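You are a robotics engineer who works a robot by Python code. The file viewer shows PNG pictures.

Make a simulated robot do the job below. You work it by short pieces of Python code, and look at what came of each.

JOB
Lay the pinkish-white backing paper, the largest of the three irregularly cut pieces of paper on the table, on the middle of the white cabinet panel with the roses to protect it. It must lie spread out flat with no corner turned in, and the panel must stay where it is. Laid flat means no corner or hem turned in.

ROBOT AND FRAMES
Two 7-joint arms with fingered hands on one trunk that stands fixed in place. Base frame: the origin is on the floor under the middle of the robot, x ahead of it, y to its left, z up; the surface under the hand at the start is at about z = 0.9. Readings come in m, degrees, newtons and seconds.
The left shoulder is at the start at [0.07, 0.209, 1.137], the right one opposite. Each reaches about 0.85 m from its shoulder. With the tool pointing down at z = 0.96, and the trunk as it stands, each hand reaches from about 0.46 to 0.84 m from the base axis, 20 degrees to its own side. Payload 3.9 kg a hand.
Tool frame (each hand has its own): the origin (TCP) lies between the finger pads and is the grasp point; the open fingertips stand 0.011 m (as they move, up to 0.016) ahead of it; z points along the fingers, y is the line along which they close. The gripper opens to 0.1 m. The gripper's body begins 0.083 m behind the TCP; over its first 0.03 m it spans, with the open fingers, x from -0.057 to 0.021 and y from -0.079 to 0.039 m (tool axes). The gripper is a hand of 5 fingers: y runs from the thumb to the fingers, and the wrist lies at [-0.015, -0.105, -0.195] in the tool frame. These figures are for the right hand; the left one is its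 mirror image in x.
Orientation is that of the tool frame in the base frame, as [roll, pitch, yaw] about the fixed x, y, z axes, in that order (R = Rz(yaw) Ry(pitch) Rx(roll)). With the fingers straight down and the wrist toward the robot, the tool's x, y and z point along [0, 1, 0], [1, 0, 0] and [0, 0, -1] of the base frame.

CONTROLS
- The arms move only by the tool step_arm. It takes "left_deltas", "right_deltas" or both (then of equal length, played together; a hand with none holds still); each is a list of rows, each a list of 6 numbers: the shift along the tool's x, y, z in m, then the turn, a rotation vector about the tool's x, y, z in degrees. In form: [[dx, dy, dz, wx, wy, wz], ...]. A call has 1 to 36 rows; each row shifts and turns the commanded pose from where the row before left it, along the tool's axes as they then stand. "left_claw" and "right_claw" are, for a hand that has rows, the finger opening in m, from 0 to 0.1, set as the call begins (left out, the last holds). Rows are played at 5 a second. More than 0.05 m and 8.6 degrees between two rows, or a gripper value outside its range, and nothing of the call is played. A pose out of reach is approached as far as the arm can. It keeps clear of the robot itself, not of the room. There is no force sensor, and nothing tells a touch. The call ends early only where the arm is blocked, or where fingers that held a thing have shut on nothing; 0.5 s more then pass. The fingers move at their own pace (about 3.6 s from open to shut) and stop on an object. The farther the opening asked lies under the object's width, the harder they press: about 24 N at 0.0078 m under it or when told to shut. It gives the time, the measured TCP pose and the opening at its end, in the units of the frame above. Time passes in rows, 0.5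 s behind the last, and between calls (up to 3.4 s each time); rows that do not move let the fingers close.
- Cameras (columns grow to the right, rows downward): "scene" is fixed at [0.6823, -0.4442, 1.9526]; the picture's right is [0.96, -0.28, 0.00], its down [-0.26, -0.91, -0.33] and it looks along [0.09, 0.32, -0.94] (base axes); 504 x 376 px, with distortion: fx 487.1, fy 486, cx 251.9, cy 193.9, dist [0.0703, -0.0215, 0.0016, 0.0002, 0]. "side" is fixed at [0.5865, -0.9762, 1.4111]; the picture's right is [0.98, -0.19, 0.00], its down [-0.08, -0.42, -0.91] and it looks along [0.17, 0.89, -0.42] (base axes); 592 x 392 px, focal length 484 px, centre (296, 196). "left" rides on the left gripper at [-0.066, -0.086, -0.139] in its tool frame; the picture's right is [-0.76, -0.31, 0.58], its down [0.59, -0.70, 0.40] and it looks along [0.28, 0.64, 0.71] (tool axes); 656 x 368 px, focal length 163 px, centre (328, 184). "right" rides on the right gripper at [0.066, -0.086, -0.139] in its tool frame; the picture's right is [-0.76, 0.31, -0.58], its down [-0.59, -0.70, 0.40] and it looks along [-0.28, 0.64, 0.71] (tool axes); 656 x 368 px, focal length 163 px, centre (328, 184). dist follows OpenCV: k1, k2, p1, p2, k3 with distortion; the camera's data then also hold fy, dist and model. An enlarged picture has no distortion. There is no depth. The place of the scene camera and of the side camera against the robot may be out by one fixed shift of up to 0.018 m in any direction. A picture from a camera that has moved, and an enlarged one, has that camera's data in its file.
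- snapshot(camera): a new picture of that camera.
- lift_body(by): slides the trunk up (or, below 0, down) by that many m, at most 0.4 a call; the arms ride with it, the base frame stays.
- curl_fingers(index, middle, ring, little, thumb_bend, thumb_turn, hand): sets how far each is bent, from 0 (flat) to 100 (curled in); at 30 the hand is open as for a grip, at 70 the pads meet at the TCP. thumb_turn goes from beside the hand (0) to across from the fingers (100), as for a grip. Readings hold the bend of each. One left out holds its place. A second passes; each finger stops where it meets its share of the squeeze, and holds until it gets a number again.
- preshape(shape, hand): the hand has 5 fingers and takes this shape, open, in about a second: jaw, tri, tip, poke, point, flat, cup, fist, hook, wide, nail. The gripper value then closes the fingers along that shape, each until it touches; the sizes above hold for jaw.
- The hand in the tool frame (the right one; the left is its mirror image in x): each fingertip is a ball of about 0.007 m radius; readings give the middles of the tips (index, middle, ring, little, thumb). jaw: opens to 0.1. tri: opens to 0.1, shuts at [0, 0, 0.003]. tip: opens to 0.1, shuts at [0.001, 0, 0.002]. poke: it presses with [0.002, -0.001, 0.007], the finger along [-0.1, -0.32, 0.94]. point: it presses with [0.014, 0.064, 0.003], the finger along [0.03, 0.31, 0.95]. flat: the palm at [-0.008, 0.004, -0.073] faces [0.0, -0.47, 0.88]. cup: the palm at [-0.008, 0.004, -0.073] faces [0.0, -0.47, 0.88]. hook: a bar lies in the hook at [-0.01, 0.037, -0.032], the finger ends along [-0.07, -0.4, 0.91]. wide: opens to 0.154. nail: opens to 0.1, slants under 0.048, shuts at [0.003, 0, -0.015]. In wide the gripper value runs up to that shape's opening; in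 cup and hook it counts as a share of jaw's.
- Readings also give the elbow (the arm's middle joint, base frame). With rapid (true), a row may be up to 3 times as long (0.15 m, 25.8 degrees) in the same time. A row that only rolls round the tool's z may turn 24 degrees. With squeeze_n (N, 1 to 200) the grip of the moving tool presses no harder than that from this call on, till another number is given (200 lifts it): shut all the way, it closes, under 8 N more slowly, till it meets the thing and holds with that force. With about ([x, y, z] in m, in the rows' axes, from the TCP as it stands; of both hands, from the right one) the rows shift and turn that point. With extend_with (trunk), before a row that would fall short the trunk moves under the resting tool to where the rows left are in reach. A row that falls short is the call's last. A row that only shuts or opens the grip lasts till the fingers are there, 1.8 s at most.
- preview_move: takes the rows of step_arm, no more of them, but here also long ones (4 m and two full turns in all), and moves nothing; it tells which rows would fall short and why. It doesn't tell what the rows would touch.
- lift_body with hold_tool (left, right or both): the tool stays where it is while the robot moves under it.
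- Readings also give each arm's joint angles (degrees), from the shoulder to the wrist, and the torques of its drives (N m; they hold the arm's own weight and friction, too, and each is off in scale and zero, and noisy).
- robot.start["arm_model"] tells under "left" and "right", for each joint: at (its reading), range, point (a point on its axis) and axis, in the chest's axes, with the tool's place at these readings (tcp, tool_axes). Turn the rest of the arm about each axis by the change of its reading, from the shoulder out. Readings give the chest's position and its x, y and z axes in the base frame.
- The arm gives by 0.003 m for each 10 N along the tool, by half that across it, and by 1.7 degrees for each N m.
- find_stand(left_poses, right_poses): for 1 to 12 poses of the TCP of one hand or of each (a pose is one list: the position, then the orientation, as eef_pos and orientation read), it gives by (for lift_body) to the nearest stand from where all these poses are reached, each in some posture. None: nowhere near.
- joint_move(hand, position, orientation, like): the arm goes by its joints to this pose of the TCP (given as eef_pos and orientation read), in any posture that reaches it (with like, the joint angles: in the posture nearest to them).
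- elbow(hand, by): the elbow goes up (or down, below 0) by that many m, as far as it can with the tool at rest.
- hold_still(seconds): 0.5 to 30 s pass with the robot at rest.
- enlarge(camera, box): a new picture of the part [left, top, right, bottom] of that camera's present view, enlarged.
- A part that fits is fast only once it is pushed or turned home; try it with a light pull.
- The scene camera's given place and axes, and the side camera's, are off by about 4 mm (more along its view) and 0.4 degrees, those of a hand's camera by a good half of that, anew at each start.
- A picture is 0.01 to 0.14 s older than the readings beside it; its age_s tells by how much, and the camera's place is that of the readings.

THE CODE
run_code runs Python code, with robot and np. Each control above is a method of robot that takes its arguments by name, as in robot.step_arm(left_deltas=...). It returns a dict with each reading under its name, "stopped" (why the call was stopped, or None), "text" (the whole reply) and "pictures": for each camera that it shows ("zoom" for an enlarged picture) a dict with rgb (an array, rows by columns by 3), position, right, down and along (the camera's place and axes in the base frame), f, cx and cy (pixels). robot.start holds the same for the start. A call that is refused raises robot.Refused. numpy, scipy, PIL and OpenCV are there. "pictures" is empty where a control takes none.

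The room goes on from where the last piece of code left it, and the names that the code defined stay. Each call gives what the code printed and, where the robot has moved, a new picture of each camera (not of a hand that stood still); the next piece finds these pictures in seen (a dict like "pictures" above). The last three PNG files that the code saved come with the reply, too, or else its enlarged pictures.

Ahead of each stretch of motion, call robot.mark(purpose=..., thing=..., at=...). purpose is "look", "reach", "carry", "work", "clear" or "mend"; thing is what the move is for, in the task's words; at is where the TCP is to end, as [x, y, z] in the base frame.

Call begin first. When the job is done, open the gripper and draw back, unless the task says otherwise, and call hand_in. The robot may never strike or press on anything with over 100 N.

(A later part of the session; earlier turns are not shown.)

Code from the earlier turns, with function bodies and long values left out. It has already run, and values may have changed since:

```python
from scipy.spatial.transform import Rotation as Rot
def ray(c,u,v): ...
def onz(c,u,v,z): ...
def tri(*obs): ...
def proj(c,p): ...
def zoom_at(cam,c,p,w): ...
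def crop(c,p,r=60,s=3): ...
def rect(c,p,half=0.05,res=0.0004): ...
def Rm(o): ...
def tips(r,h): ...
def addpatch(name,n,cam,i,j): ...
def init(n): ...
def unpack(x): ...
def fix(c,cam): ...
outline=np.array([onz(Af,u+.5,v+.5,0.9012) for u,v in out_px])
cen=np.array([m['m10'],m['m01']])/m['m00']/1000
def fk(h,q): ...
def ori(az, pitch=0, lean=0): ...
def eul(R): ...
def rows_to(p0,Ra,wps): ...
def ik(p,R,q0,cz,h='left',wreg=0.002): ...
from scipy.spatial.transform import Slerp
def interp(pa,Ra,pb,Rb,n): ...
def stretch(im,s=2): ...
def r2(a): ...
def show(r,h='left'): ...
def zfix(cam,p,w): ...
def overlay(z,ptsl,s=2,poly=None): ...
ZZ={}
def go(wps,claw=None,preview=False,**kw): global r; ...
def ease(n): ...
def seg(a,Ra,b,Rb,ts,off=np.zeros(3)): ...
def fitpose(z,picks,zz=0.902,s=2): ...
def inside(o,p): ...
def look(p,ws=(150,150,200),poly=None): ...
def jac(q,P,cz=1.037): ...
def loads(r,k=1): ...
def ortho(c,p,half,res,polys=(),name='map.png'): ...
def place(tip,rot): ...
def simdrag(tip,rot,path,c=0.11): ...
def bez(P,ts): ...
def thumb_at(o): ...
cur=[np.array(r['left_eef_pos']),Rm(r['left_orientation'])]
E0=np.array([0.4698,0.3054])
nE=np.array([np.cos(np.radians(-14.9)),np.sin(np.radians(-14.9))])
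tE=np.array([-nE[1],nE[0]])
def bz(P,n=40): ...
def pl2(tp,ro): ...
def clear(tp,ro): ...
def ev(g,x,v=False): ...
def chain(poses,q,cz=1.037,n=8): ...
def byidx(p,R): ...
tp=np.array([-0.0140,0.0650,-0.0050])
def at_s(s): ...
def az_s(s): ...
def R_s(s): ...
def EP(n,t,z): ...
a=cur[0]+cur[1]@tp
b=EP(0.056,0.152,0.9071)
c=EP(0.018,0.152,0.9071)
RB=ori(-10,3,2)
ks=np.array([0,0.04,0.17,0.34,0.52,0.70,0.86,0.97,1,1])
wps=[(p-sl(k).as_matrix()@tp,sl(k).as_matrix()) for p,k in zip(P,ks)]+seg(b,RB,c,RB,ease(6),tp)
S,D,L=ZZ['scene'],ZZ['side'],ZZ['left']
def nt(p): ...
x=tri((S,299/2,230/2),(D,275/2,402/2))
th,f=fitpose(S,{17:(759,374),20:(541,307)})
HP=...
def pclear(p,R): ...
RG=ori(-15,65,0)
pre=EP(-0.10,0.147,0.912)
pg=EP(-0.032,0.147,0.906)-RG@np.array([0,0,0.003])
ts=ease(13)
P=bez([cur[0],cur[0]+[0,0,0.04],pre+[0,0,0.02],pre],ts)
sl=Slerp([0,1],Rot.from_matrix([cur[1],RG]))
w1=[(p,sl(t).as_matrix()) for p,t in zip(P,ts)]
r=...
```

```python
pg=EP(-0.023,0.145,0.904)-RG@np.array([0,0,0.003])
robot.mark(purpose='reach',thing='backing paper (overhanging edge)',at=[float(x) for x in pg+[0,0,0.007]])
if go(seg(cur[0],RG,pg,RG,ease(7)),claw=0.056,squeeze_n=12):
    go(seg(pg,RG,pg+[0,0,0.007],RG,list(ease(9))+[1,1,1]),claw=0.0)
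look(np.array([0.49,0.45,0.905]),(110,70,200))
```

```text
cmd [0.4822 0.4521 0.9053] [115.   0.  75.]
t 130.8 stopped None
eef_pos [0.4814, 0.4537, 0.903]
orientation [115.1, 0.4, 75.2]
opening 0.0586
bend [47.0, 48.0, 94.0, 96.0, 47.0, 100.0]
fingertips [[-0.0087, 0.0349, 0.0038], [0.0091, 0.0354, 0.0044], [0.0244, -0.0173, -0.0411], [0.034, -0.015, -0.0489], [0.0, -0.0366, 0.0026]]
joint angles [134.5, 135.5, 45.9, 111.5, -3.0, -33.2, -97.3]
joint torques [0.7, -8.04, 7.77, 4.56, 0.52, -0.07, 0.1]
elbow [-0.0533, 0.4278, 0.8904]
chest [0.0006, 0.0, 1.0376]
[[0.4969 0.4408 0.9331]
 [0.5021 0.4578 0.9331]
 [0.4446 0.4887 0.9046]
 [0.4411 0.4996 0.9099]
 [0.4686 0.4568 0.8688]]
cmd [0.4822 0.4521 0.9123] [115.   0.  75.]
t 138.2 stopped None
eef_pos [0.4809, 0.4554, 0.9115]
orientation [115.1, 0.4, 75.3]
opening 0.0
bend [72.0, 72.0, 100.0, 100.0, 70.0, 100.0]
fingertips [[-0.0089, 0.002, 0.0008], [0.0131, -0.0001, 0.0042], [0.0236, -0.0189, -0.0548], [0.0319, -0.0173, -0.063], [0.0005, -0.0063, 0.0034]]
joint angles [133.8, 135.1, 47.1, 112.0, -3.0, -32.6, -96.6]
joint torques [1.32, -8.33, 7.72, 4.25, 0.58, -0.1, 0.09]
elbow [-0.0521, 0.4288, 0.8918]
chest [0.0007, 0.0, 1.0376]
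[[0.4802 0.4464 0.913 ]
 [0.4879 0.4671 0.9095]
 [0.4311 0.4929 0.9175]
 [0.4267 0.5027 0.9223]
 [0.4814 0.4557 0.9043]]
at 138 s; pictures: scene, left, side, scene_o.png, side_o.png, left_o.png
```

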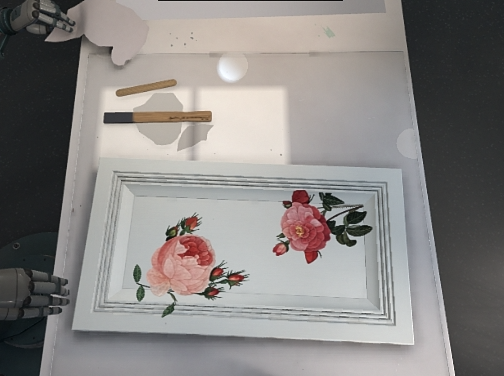

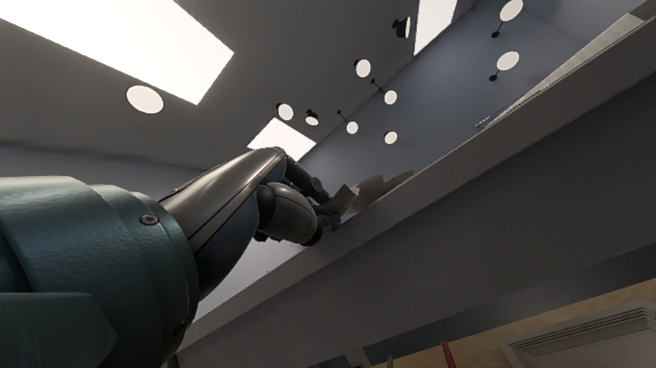

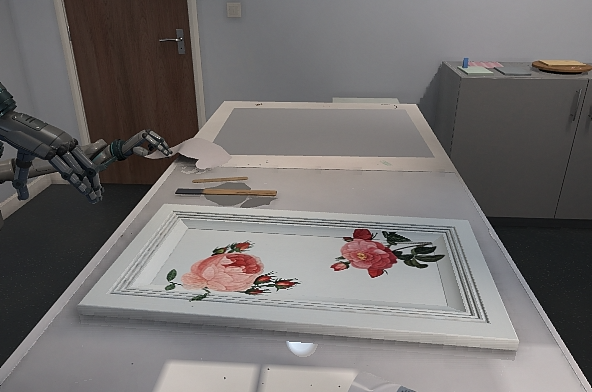

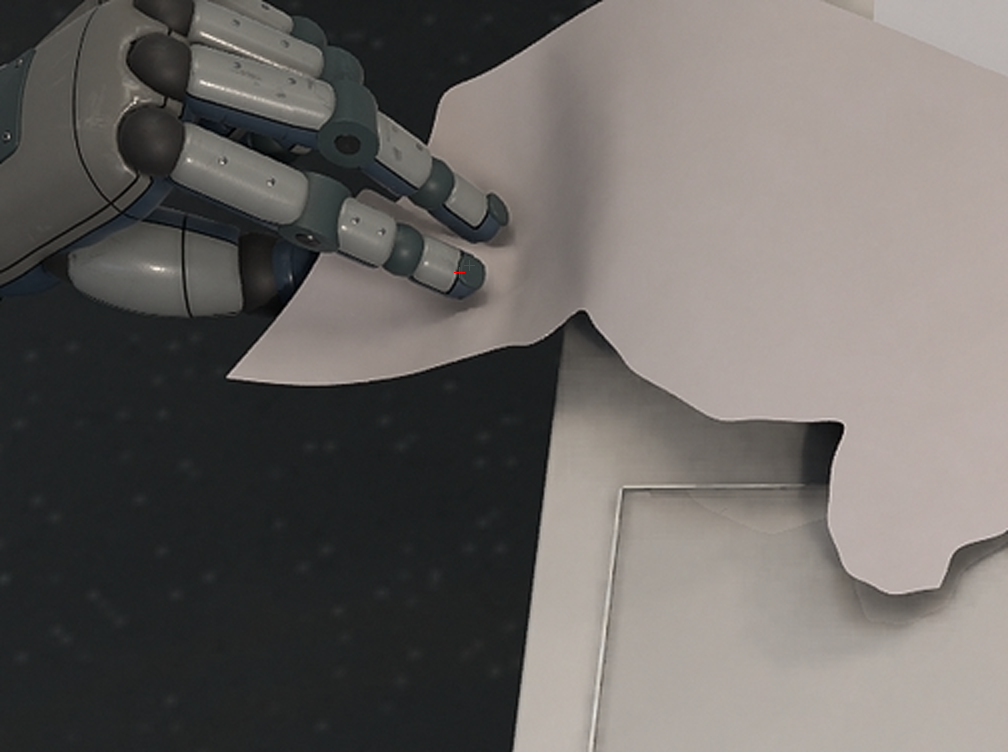

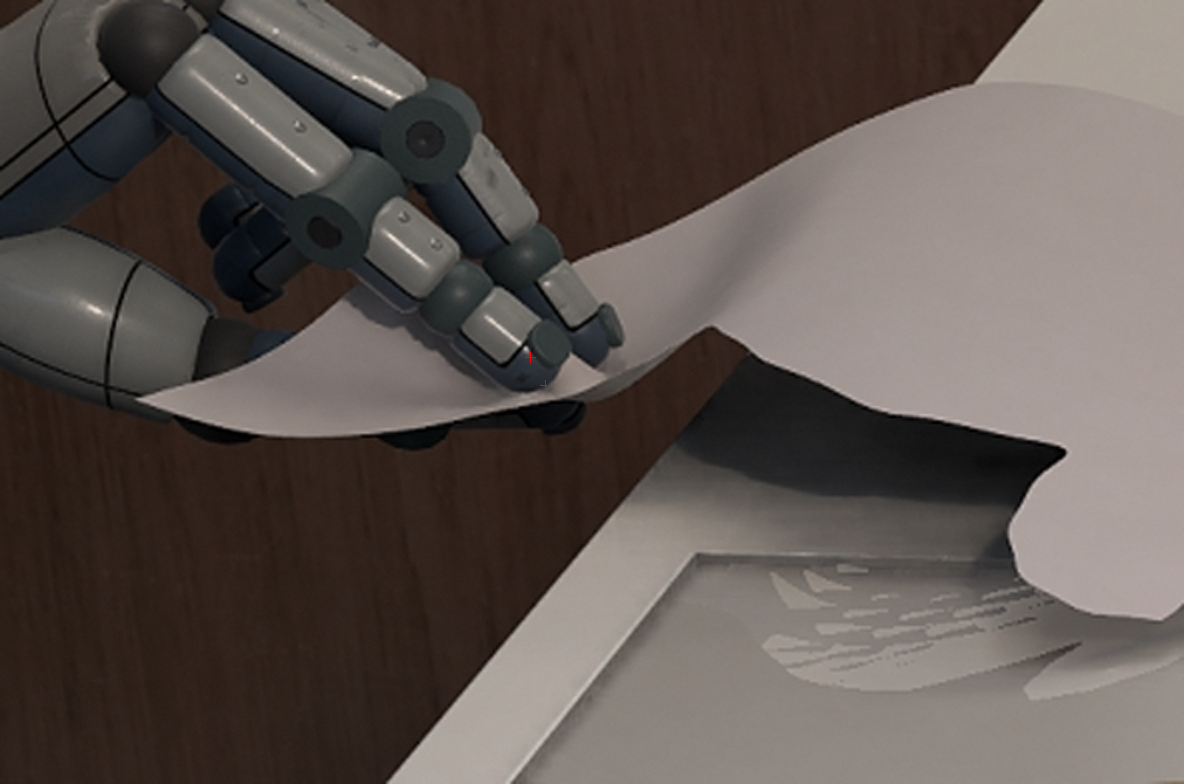

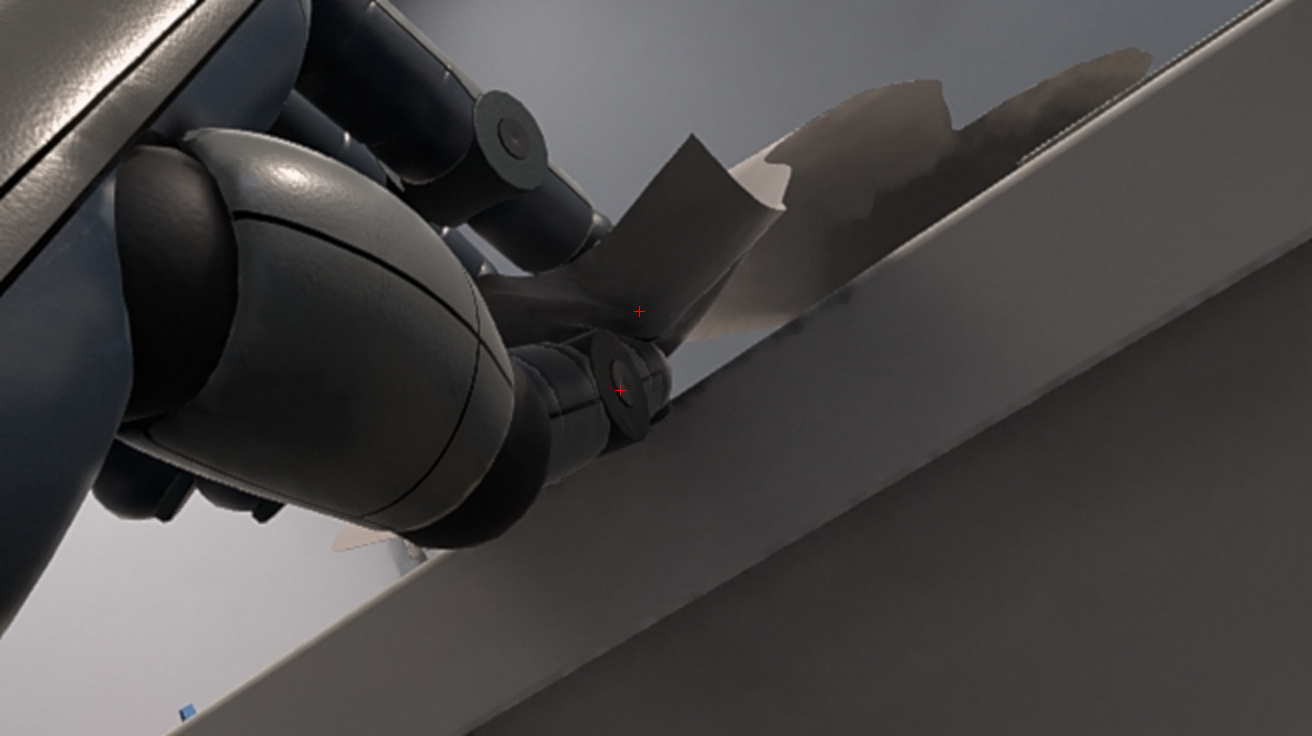

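```python
print(r['text'])
look(np.array([0.55,0.42,0.91]),(150,130,330))
```

```text
t: 138.2
left_eef_pos: [0.4809, 0.4554, 0.9115]
left_orientation: [115.1, 0.4, 75.3]
left_opening: 0.0
left_shape: tri
left_bend: [72.0, 72.0, 100.0, 100.0, 70.0, 100.0]
left_fingertips: [[-0.0089, 0.002, 0.0008], [0.0131, -0.0001, 0.0042], [0.0236, -0.0189, -0.0548], [0.0319, -0.0173, -0.063], [0.0005, -0.0063, 0.0034]]
left_joint angles: [133.8, 135.1, 47.1, 112.0, -3.0, -32.6, -96.6]
left_joint torques: [1.32, -8.33, 7.72, 4.25, 0.58, -0.1, 0.09]
left_elbow: [-0.0521, 0.4288, 0.8918]
right_eef_pos: [0.3681, -0.2273, 1.0953]
right_orientation: [-180.0, 0.0, 82.3]
right_opening: 0.0999
right_shape: jaw
right_bend: [30.0, 30.0, 30.0, 30.0, 30.0, 98.0]
right_fingertips: [[0.0066, 0.0547, -0.0006], [-0.0118, 0.0569, 0.0039], [-0.0282, 0.0563, -0.0012], [-0.0432, 0.0534, -0.021], [-0.0005, -0.0577, 0.0028]]
right_joint angles: [146.5, 76.7, 86.1, 130.8, -33.4, -128.1, 106.4]
right_joint torques: [5.98, -5.77, 5.64, -4.82, -0.57, -0.19, 0.06]
right_elbow: [0.1233, -0.4839, 1.1153]
left joints allow a turn about the tool's z of: [210.0, -360.0]
trunk travel left (down, up): [-0.679, 0.161]
chest position: [0.0007, 0.0, 1.0376]
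chest axes: [[1.0, 0.0, 0.0], [0.0, 1.0, 0.0], [0.0, 0.0, 1.0]]
at 138 s; pictures: scene_o.png, side_o.png, left_o.png
```

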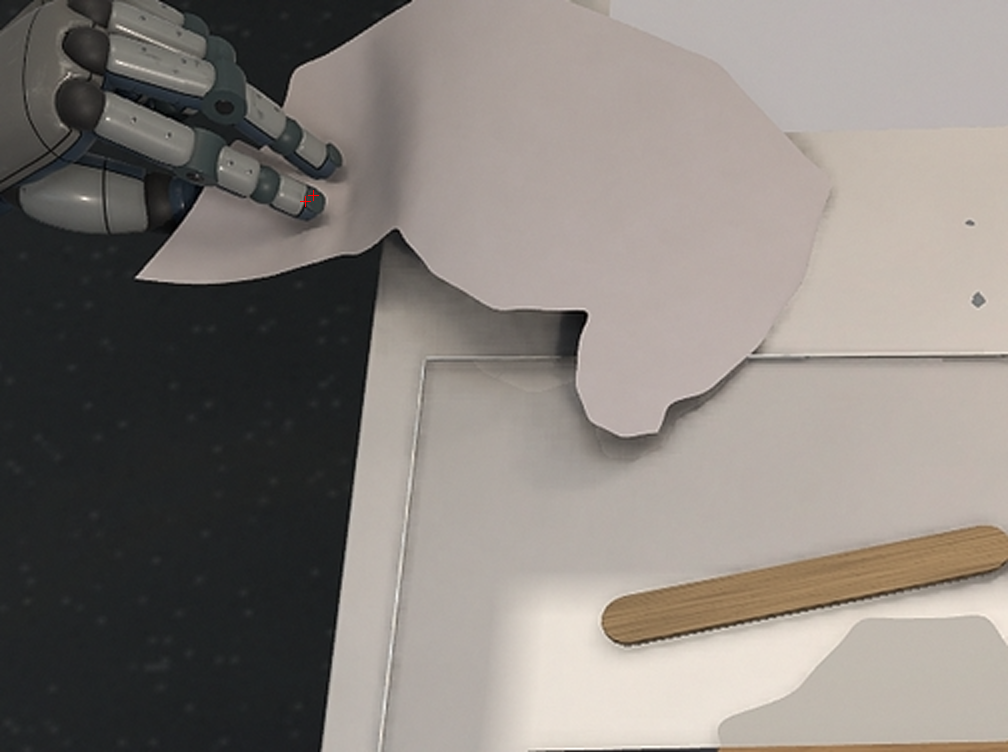

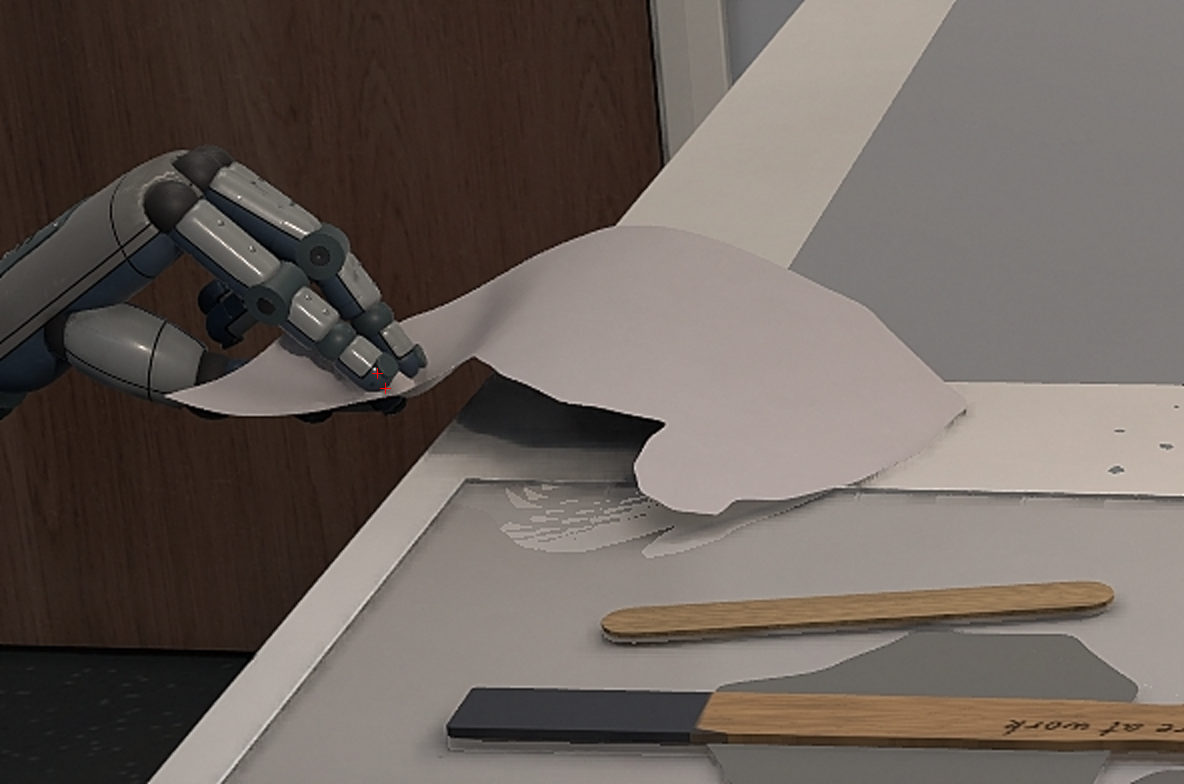

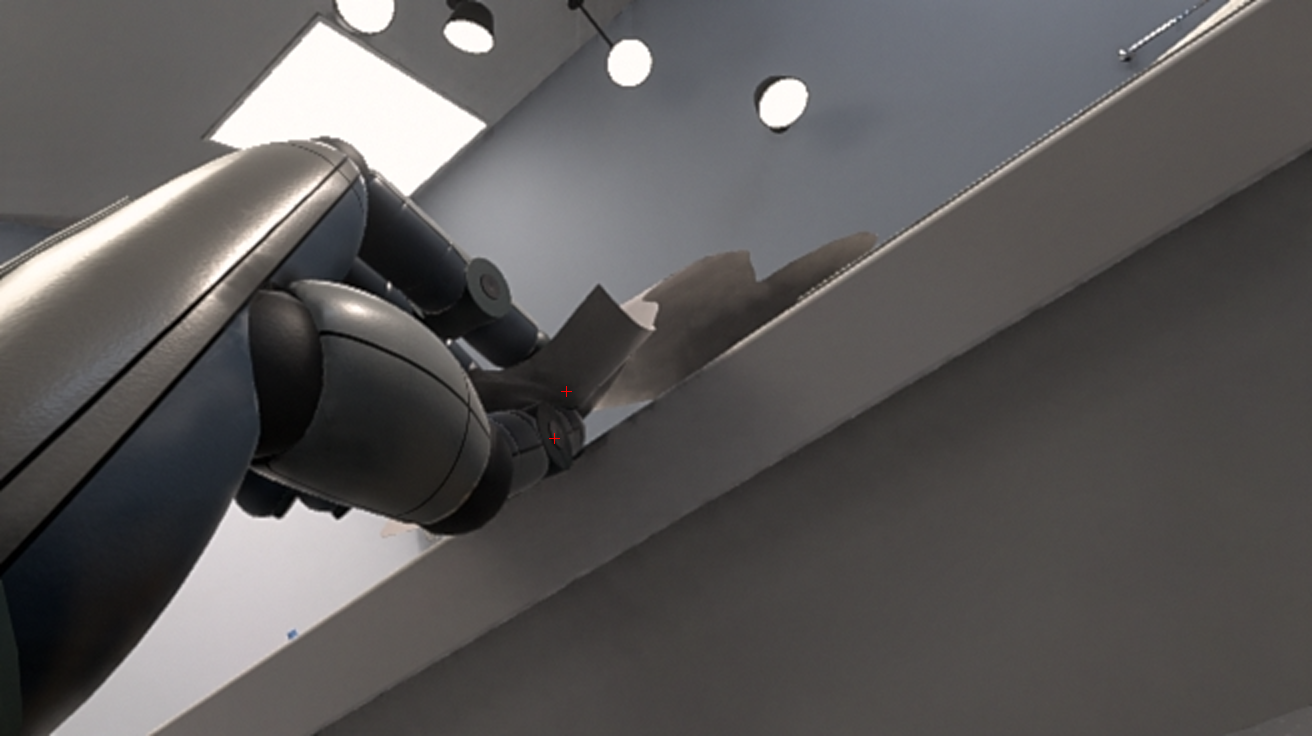

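```python
S,D,L=ZZ['scene'],ZZ['side'],ZZ['left']
pk={0:((135,278),(166,397),(600,285)),20:((398,229),(475,357),(642,298)),17:((587,312),(666,424),(757,281)),8:((833,187),(967,405),None),13:((657,433),(717,514),None),7:((719,63),(865,305),None),18:((497,308),(566,402),(748,251))}
Q={}
for k,(s,d,l) in pk.items():
    o=[(S,s[0]/2,s[1]/2),(D,d[0]/2,d[1]/2)]+([(L,l[0]/2,l[1]/2)] if l else [])
    Q[k],e=tri(*o);print(k,nt(Q[k]),e)
def ang(a,b): return np.degrees(np.arctan2(*(Q[b]-Q[a])[1::-1])-np.arctan2(*(outline[b]-outline[a])[1::-1]))
print(ang(0,8),ang(13,8),ang(20,8),ang(0,20))
```

```text
0 [-0.0841  0.1027  0.9169] [0.0002, 0.0001, 0.0002]
20 [0.0153 0.115  0.9284] [0.0006, 0.0001, 0.0007]
17 [0.0848 0.0849 0.9188] [0.0007, 0.0006, 0.0012]
8 [0.1682 0.1519 0.9017] [0.0006, 0.0006]
13 [0.1108 0.0403 0.9058] [0.0, 0.0]
7 [0.1266 0.1937 0.9212] [0.0006, 0.0006]
18 [0.0544 0.0808 0.9267] [0.0004, 0.0004, 0.0007]
3.635456784165838 8.070444704035378 8.13043784529261 -3.557192336913561
at 138 s; pictures: none, as the robot has not moved
```

```python
robot.mark(purpose='carry',thing='backing paper',at=[0.675,-0.2,0.935])
RC=ori(-12,15,0);pu=EP(0.07,0.135,1.125)
n=14;ts=ease(n);P=bez([cur[0],cur[0]+[0.0,0,0.10],pu],ts);sl=Slerp([0,1],Rot.from_matrix([cur[1],RC]))
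w2=[(p,sl(t).as_matrix()) for p,t in zip(P,ts)]
later=[(np.array([0.76,-0.208,1.12]),ori(-5,15,0)),(np.array([0.675,-0.2,0.935]),ori(-5,30,0))]
chain([w2[6],w2[-1]]+later,np.array(r['left_joint angles']))
go(w2+later,preview=True)
go(w2)
look(pu+[0.04,0,-0.08],(190,170,400))
```

```text
[0.505 0.444 1.015] [ 66. 119. 116. 115. -24. -22. -44.] 0.01 elbow [-0.028  0.474  1.095] w5 [0.308 0.507 1.097] w6 [0.36  0.494 1.085] d 0.381
[0.572 0.418 1.125] [  83.   70.  143.   84.  -66. -101.   29.] 0.03 elbow [0.188 0.473 1.047] w5 [0.427 0.464 1.286] w6 [0.469 0.455 1.252] d 0.438
[ 0.76  -0.208  1.12 ] [112. -23.  90.  18. -94. -62.  61.] 53.35 elbow [0.306 0.068 1.132] w5 [ 0.559 -0.13   1.236] w6 [ 0.607 -0.141  1.211] d 0.664
[ 0.675 -0.2    0.935] [ 101.   -8.   79.   64. -121.  -76.  108.] 39.53 elbow [0.348 0.137 1.083] w5 [ 0.488 -0.169  1.051] w6 [ 0.539 -0.173  1.03 ] d 0.563
PREVIEW left hand would fall short: row 15, 16 (row 15: the arm is stretched; short by 0.115 m and 1.0 degrees; another posture of the arm reaches the last pose; with extend_with the robot looks for a place from which the rows are in reach)
left fingertips at the last pose, as now bent (base frame): [[0.676, -0.207, 0.935], [0.678, -0.185, 0.931], [0.633, -0.171, 0.973], [0.632, -0.162, 0.981], [0.672, -0.198, 0.928]]
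cmd [0.5722 0.4179 1.125 ] [165.   0.  78.]
t 141.6 stopped None
eef_pos [0.5722, 0.4201, 1.1235]
orientation [165.0, 0.0, 78.2]
opening 0.0
bend [72.0, 72.0, 100.0, 100.0, 70.0, 100.0]
fingertips [[-0.0096, 0.0027, 0.0011], [0.0131, -0.0001, 0.0042], [0.0236, -0.0189, -0.0548], [0.0319, -0.0173, -0.063], [0.0005, -0.0063, 0.0034]]
joint angles [85.8, 71.6, 138.7, 84.3, -64.9, -98.9, 28.4]
joint torques [9.4, 1.31, 6.89, 1.53, 0.01, 0.82, 0.03]
elbow [0.1821, 0.4743, 1.0522]
chest [0.0005, 0.0, 1.0377]
[[0.5731 0.4101 1.1231]
 [0.5758 0.4327 1.1194]
 [0.5453 0.4498 1.1715]
 [0.5464 0.4581 1.1799]
 [0.5672 0.4217 1.1186]]
at 142 s; pictures: scene, left, side, scene_o.png, side_o.png, left_o.png
```

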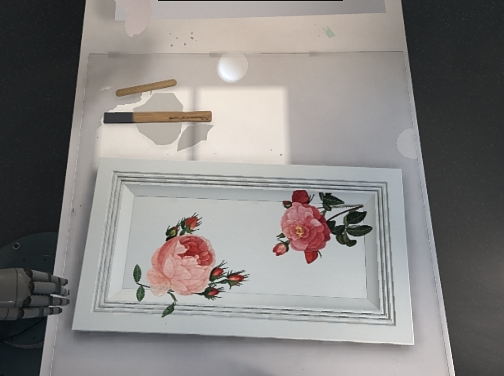

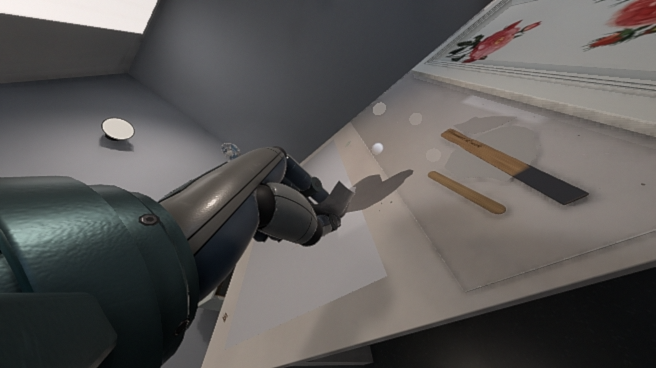

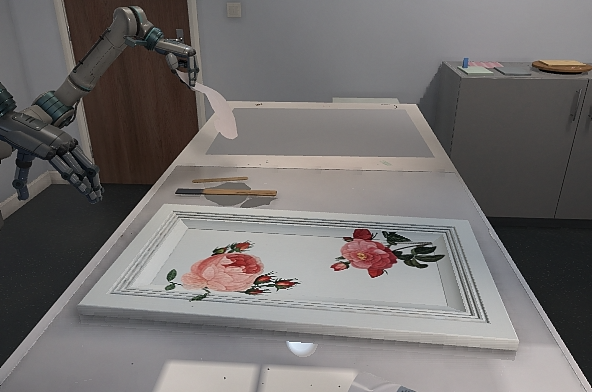

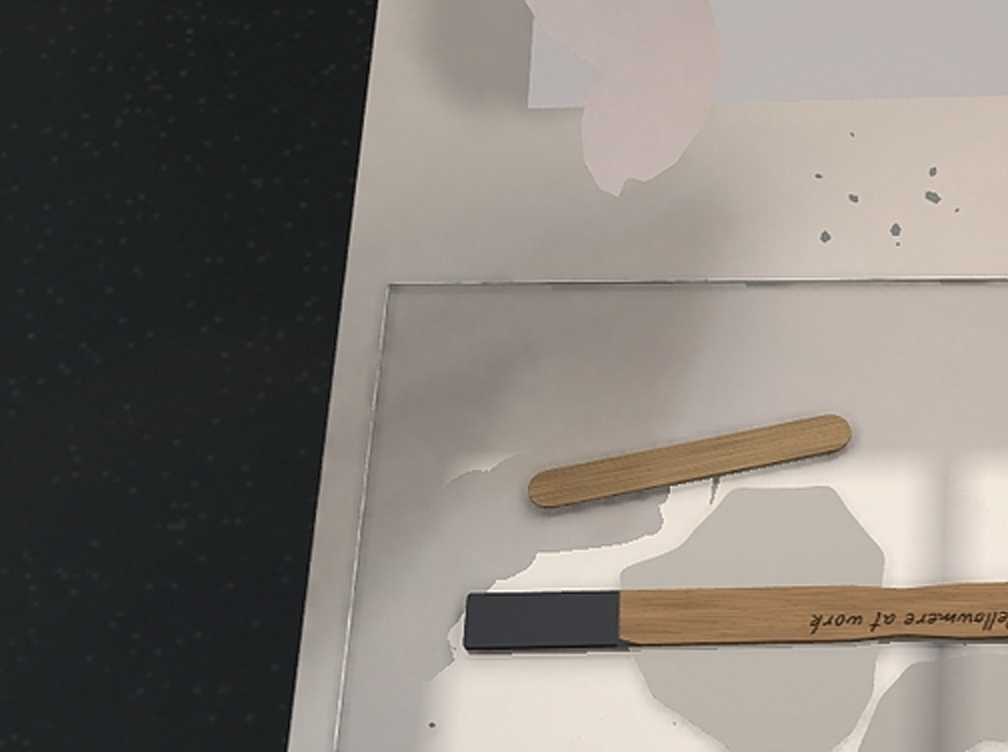

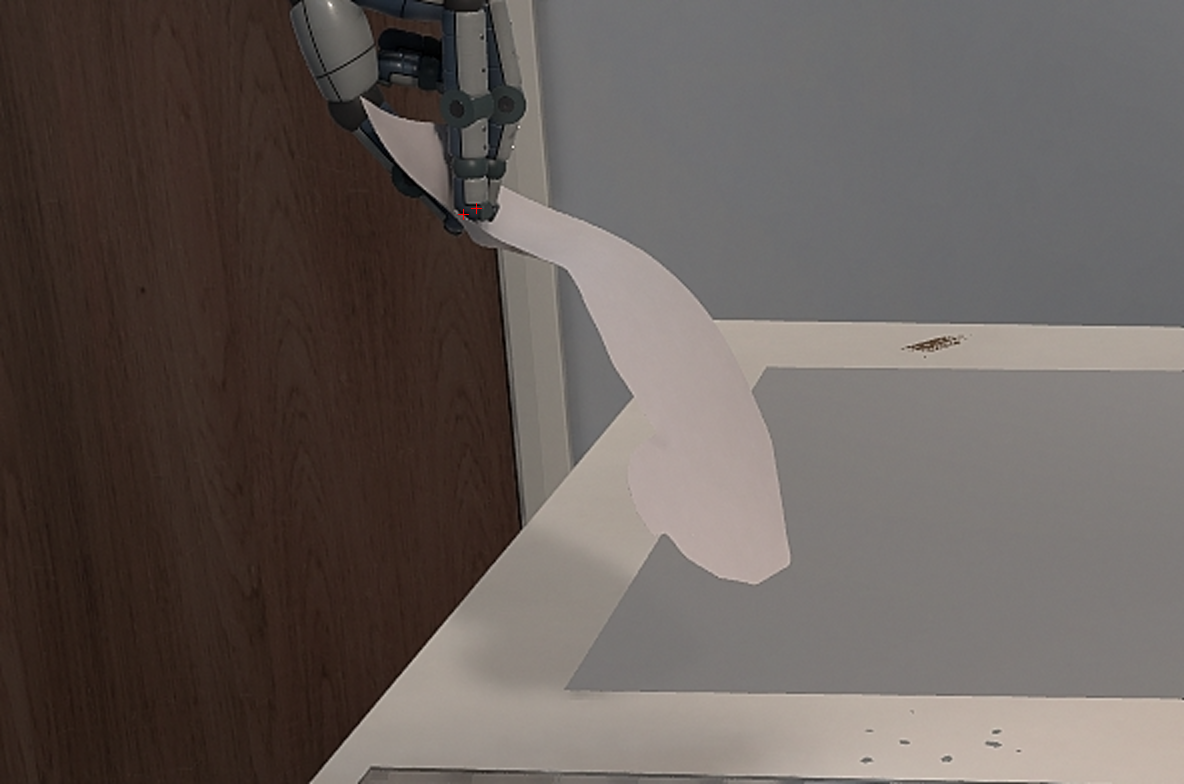

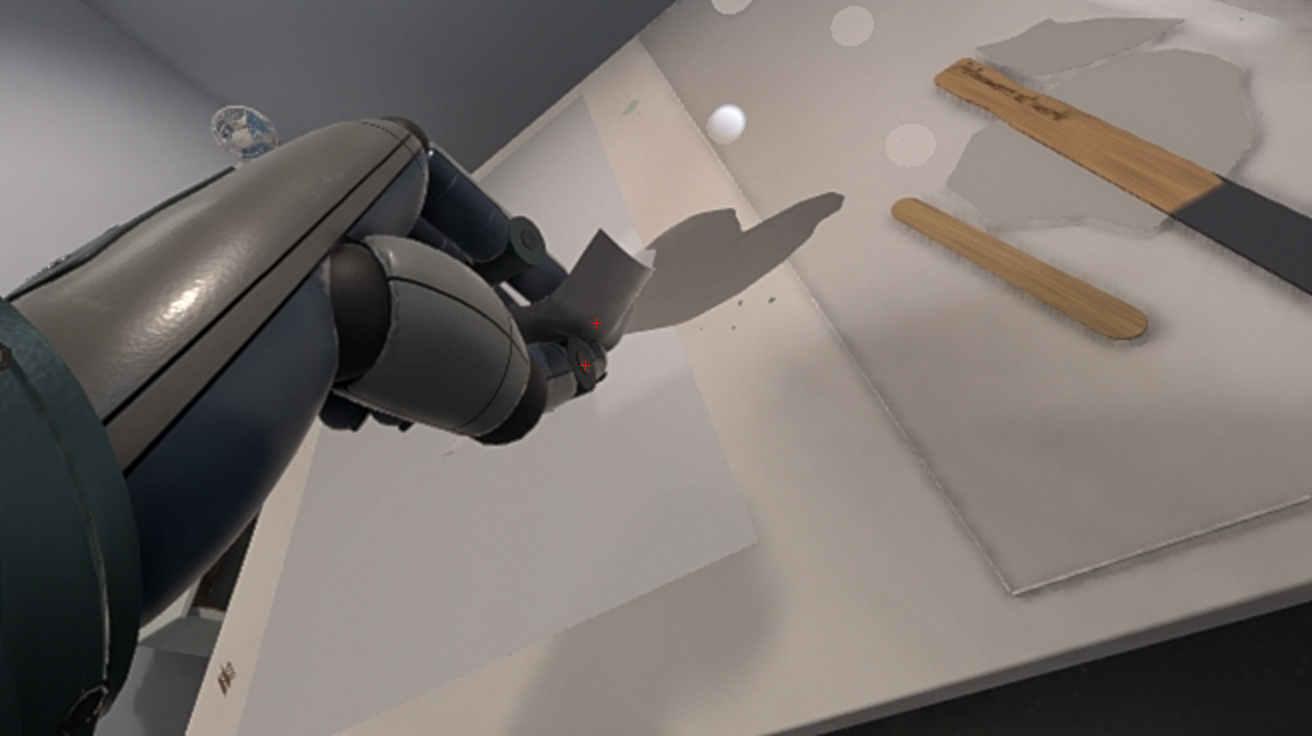

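```python
pc=np.array([0.756,-0.208]);ua=np.array([np.cos(np.radians(-18)),np.sin(np.radians(-18))]);va=np.array([-ua[1],ua[0]])
for ro in (0,5,10,13,18,25):
    o=(outline[:,:2]-cen)@r2(ro).T;print(ro,np.round([(o@va).min(),(o@va).max(),(o@ua).min(),(o@ua).max()],3))
RH=ori(-8,38,0);ph=np.array([0.738,-0.194,1.06]);pl=np.array([0.679,-0.186,0.935])
ts=ease(24);P=bez([cur[0],[0.63,0.20,1.125],[0.72,-0.10,1.11],ph],ts);sl=Slerp([0,1],Rot.from_matrix([cur[1],RH]))
w3=[(p,sl(t).as_matrix()) for p,t in zip(P,ts)]
print(np.linalg.norm(np.diff(P,axis=0),axis=1).max())
later=[(np.array([0.732,-0.193,1.02]),RH),(pl,ori(-8,32,0))]
chain([w3[11],w3[-1]]+later,np.array(r['left_joint angles']))
go(w3+later,preview=True)
```

```text
0 [-0.109  0.08  -0.139  0.122]
5 [-0.105  0.078 -0.134  0.121]
10 [-0.1    0.076 -0.129  0.12 ]
13 [-0.096  0.074 -0.125  0.119]
18 [-0.09   0.073 -0.121  0.117]
25 [-0.102  0.078 -0.118  0.116]
0.0454914617270915
[0.67  0.065 1.111] [  91.   33.  122.   92. -106.  -90.   68.] 0.0 elbow [0.327 0.342 1.057] w5 [0.494 0.111 1.239] w6 [0.543 0.103 1.214] d 0.434
[ 0.738 -0.194  1.06 ] [  96.  -14.  106.   45. -140.  -68.   81.] 0.01 elbow [0.342 0.113 1.071] w5 [ 0.539 -0.151  1.149] w6 [ 0.592 -0.158  1.135] d 0.59
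[ 0.732 -0.193  1.02 ] [  91.  -11.  103.   51. -143.  -69.   86.] 0.0 elbow [0.348 0.127 1.05 ] w5 [ 0.533 -0.15   1.109] w6 [ 0.586 -0.157  1.095] d 0.585
[ 0.679 -0.186  0.935] [  82.   -3.  101.   69. -142.  -81.   95.] 0.0 elbow [0.355 0.163 1.004] w5 [ 0.49  -0.144  1.045] w6 [ 0.541 -0.151  1.025] d 0.548
PREVIEW every row is in reach
left fingertips at the last pose, as now bent (base frame): [[0.681, -0.193, 0.935], [0.683, -0.171, 0.931], [0.637, -0.155, 0.971], [0.636, -0.145, 0.979], [0.676, -0.183, 0.928]]
at 142 s; pictures: scene, side
```

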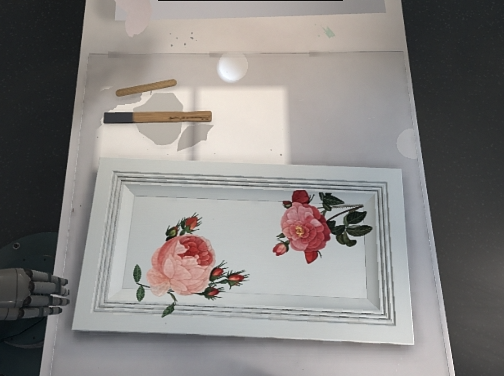

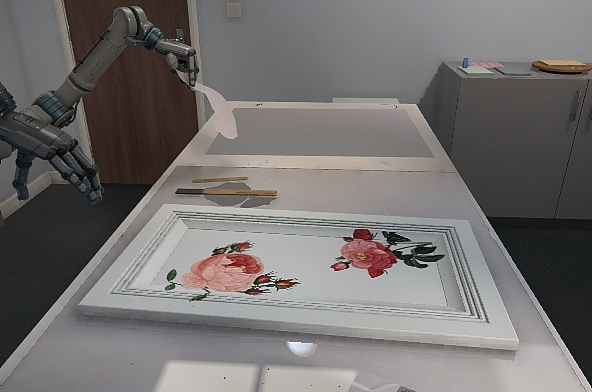

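```python
robot.mark(purpose='carry',thing='backing paper',at=[float(x) for x in pl])
go(w3)
look(np.array([0.78,-0.2,0.99]),(230,280,400))
```

```text
cmd [ 0.738 -0.194  1.06 ] [142.  -0.  82.]
t 147.0 stopped None
eef_pos [0.7378, -0.1923, 1.0587]
orientation [142.2, 0.4, 82.0]
opening 0.0
bend [72.0, 72.0, 100.0, 100.0, 70.0, 100.0]
fingertips [[-0.0091, 0.0018, 0.0012], [0.0131, -0.0001, 0.0042], [0.0236, -0.0189, -0.0548], [0.0319, -0.0173, -0.063], [0.0005, -0.0063, 0.0034]]
joint angles [100.7, -12.1, 94.9, 45.4, -131.0, -65.0, 85.3]
joint torques [16.49, 2.47, 5.49, -0.32, -0.87, 0.23, 0.09]
elbow [0.3376, 0.1189, 1.0922]
chest [0.0007, 0.0, 1.0376]
[[ 0.7387 -0.2016  1.0589]
 [ 0.7421 -0.1797  1.0552]
 [ 0.6931 -0.162   1.0903]
 [ 0.6905 -0.1532  1.0977]
 [ 0.735  -0.1914  1.0521]]
at 148 s; pictures: scene, left, side, scene_o.png, side_o.png, left_o.png
```

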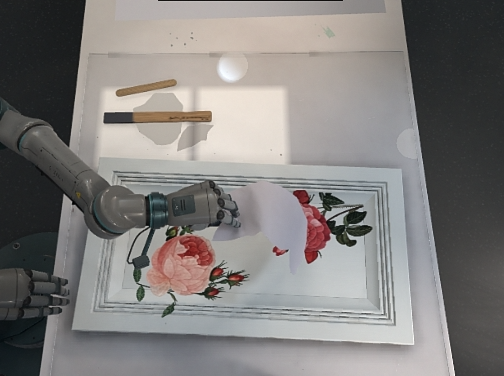

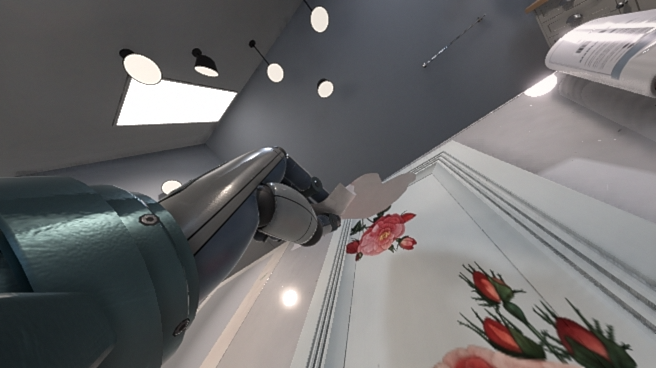

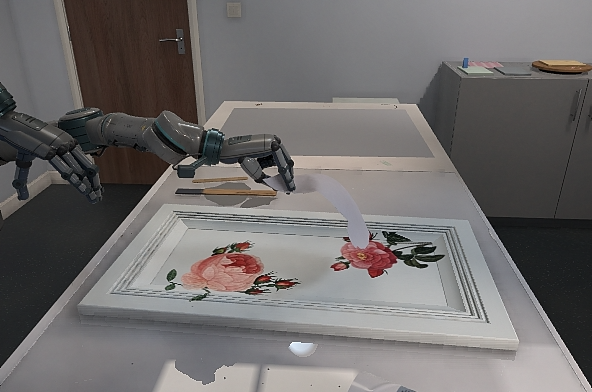

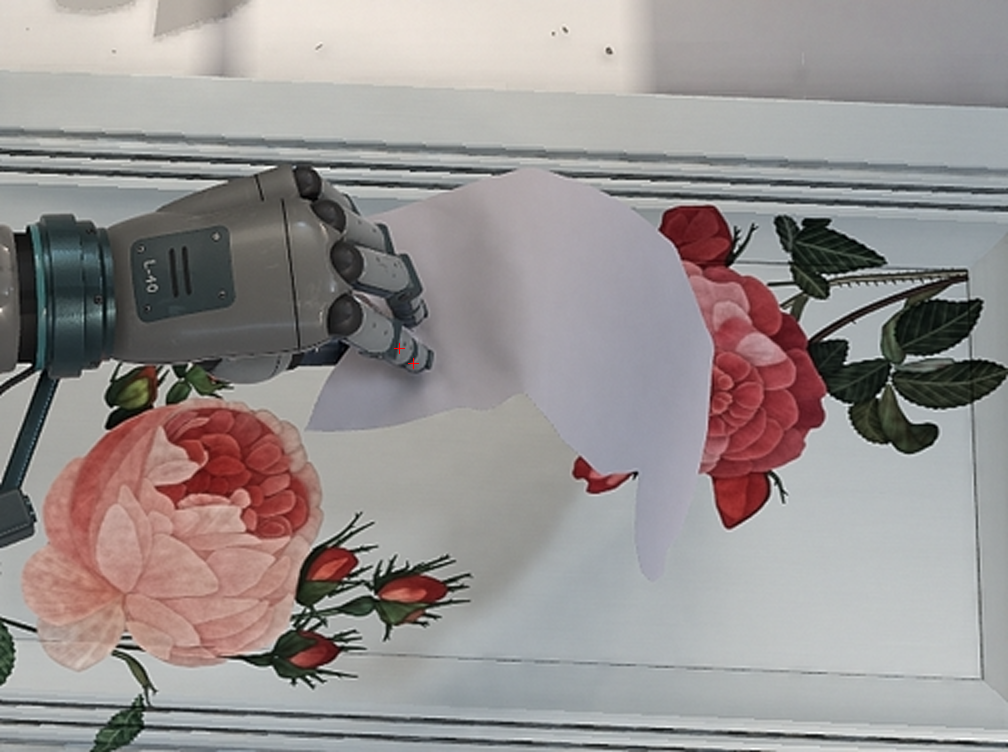

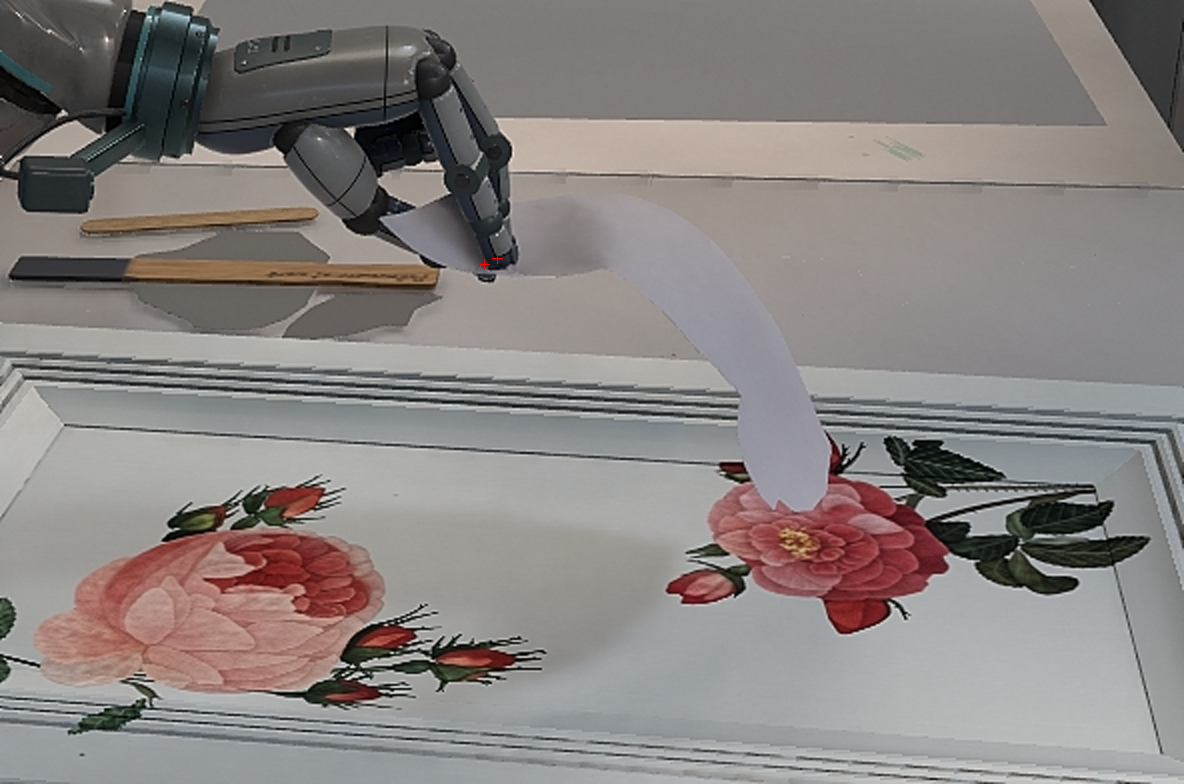

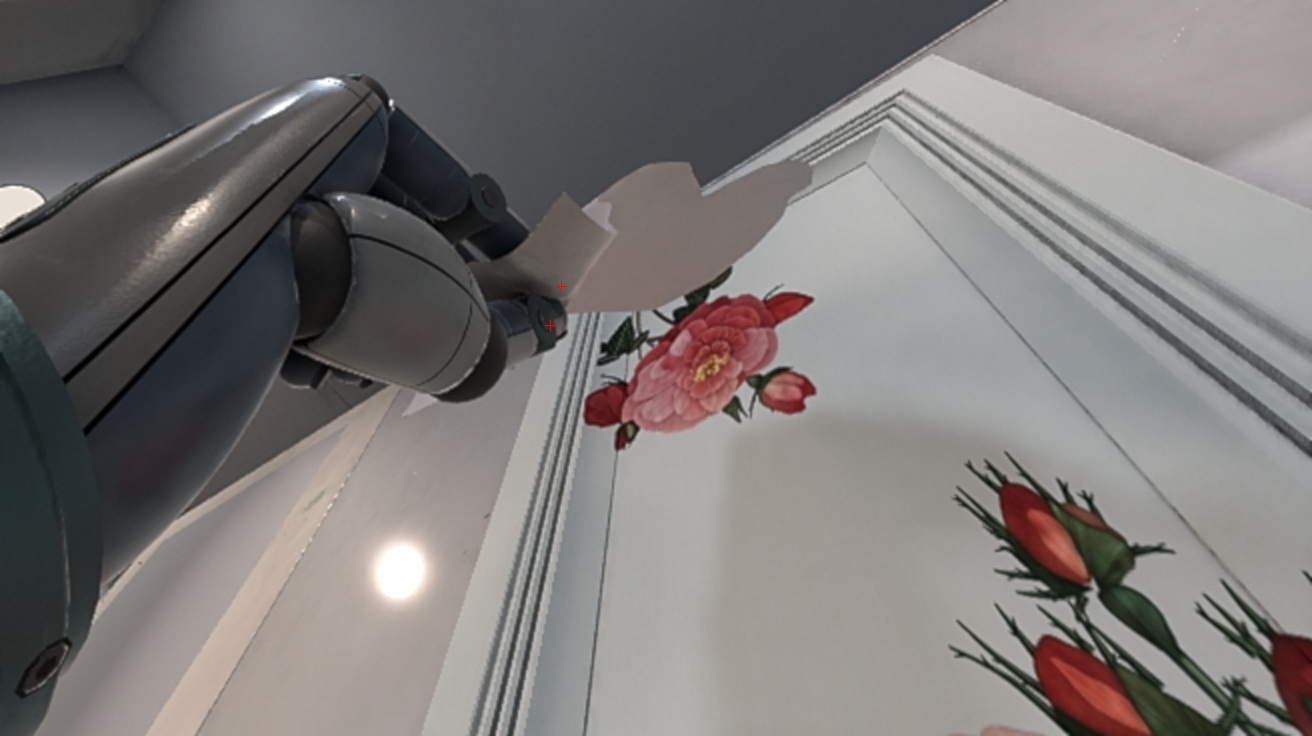

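```python
S,D,L=ZZ['scene'],ZZ['side'],ZZ['left']
def uv(p): return np.round([(p[:2]-pc)@ua,(p[:2]-pc)@va,p[2]],4)
pk={0:((306,431),(380,218),(565,192)),20:((524,393),(606,266),None),17:((639,472),(740,396),(700,191)),13:((653,582),(795,512),None),8:((714,350),(831,445),None),5:((530,168),(612,194),None)}
Q={}
for k,(s,d,l) in pk.items():
    o=[(S,s[0]/2,s[1]/2),(D,d[0]/2,d[1]/2)]+([(L,l[0]/2,l[1]/2)] if l else [])
    Q[k],e=tri(*o);print(k,uv(Q[k]),e,'target',np.round(((outline[k,:2]-cen)@r2(13).T+va*0.009)@np.array([ua,va]).T,3))
print(ang(0,8),ang(13,8),ang(13,5),ang(20,5),ang(0,20),'tcp',uv(np.array(r['left_eef_pos'])),'pl',uv(pl))
```

```text
0 [-0.0599 -0.0391  1.093 ] [0.0003, 0.0008, 0.0008] target [-0.125 -0.069]
20 [ 0.029  -0.0119  1.0637] [0.0007, 0.0007] target [-0.035 -0.024]
17 [ 0.0843 -0.0334  1.0204] [0.0022, 0.0026, 0.0029] target [ 0.042 -0.043]
13 [ 0.1006 -0.0771  0.99  ] [0.0091, 0.0091] target [ 0.078 -0.081]
8 [0.125  0.042  0.9556] [0.0027, 0.0027] target [0.119 0.037]
5 [0.0258 0.095  1.0523] [0.0035, 0.0035] target [-0.032  0.083]
13.192420860643542 20.610577113292205 2.868482133042808 16.386506227302842 3.3022200705508937 tcp [-0.0222  0.0093  1.0587] pl [-0.08   -0.0029  0.935 ]
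at 148 s; pictures: none, as the robot has not moved
```

```python
RL=ori(-8,25,0);pl=np.array([0.680,-0.186,0.935])
robot.mark(purpose='carry',thing='backing paper',at=[float(x) for x in pl])
ts=ease(14);P=bez([cur[0],cur[0]+[-0.002,0,-0.055],pl+[0.005,0,0.06],pl],ts);sl=Slerp([0,1],Rot.from_matrix([cur[1],RL]))
w4=[(p,sl(np.clip((t-0.3)/0.55,0,1)).as_matrix()) for p,t in zip(P,ts)]
print([round(float(np.linalg.norm(p-np.r_[Q[8][:2],0.908])),3) for p in P])
go(w4)
look(np.array([0.75,-0.2,0.92]),(200,230,400))
```

```text
[0.212, 0.208, 0.204, 0.2, 0.198, 0.198, 0.201, 0.204, 0.207, 0.209, 0.211, 0.211, 0.211, 0.211]
cmd [ 0.68  -0.186  0.935] [155.   0.  82.]
t 151.2 stopped None
eef_pos [0.6782, -0.1838, 0.9339]
orientation [155.1, 0.1, 81.9]
opening 0.0
bend [72.0, 72.0, 100.0, 100.0, 70.0, 100.0]
fingertips [[-0.0091, 0.0037, 0.0008], [0.0131, -0.0001, 0.0042], [0.0236, -0.0189, -0.0548], [0.0319, -0.0173, -0.063], [0.0005, -0.0063, 0.0034]]
joint angles [90.7, -4.2, 94.5, 64.4, -125.8, -78.6, 93.4]
joint torques [15.55, 0.48, 7.33, 0.55, -0.85, -0.07, 0.09]
elbow [0.3543, 0.1576, 1.0437]
chest [-0.0007, -0.0007, 1.0362]
[[ 0.6806 -0.1933  0.9347]
 [ 0.6817 -0.1711  0.93  ]
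 [ 0.6417 -0.1547  0.9756]
 [ 0.6409 -0.1462  0.9837]
 [ 0.674  -0.1827  0.9282]]
at 151 s; pictures: scene, left, side, scene_o.png, side_o.png, left_o.png
```

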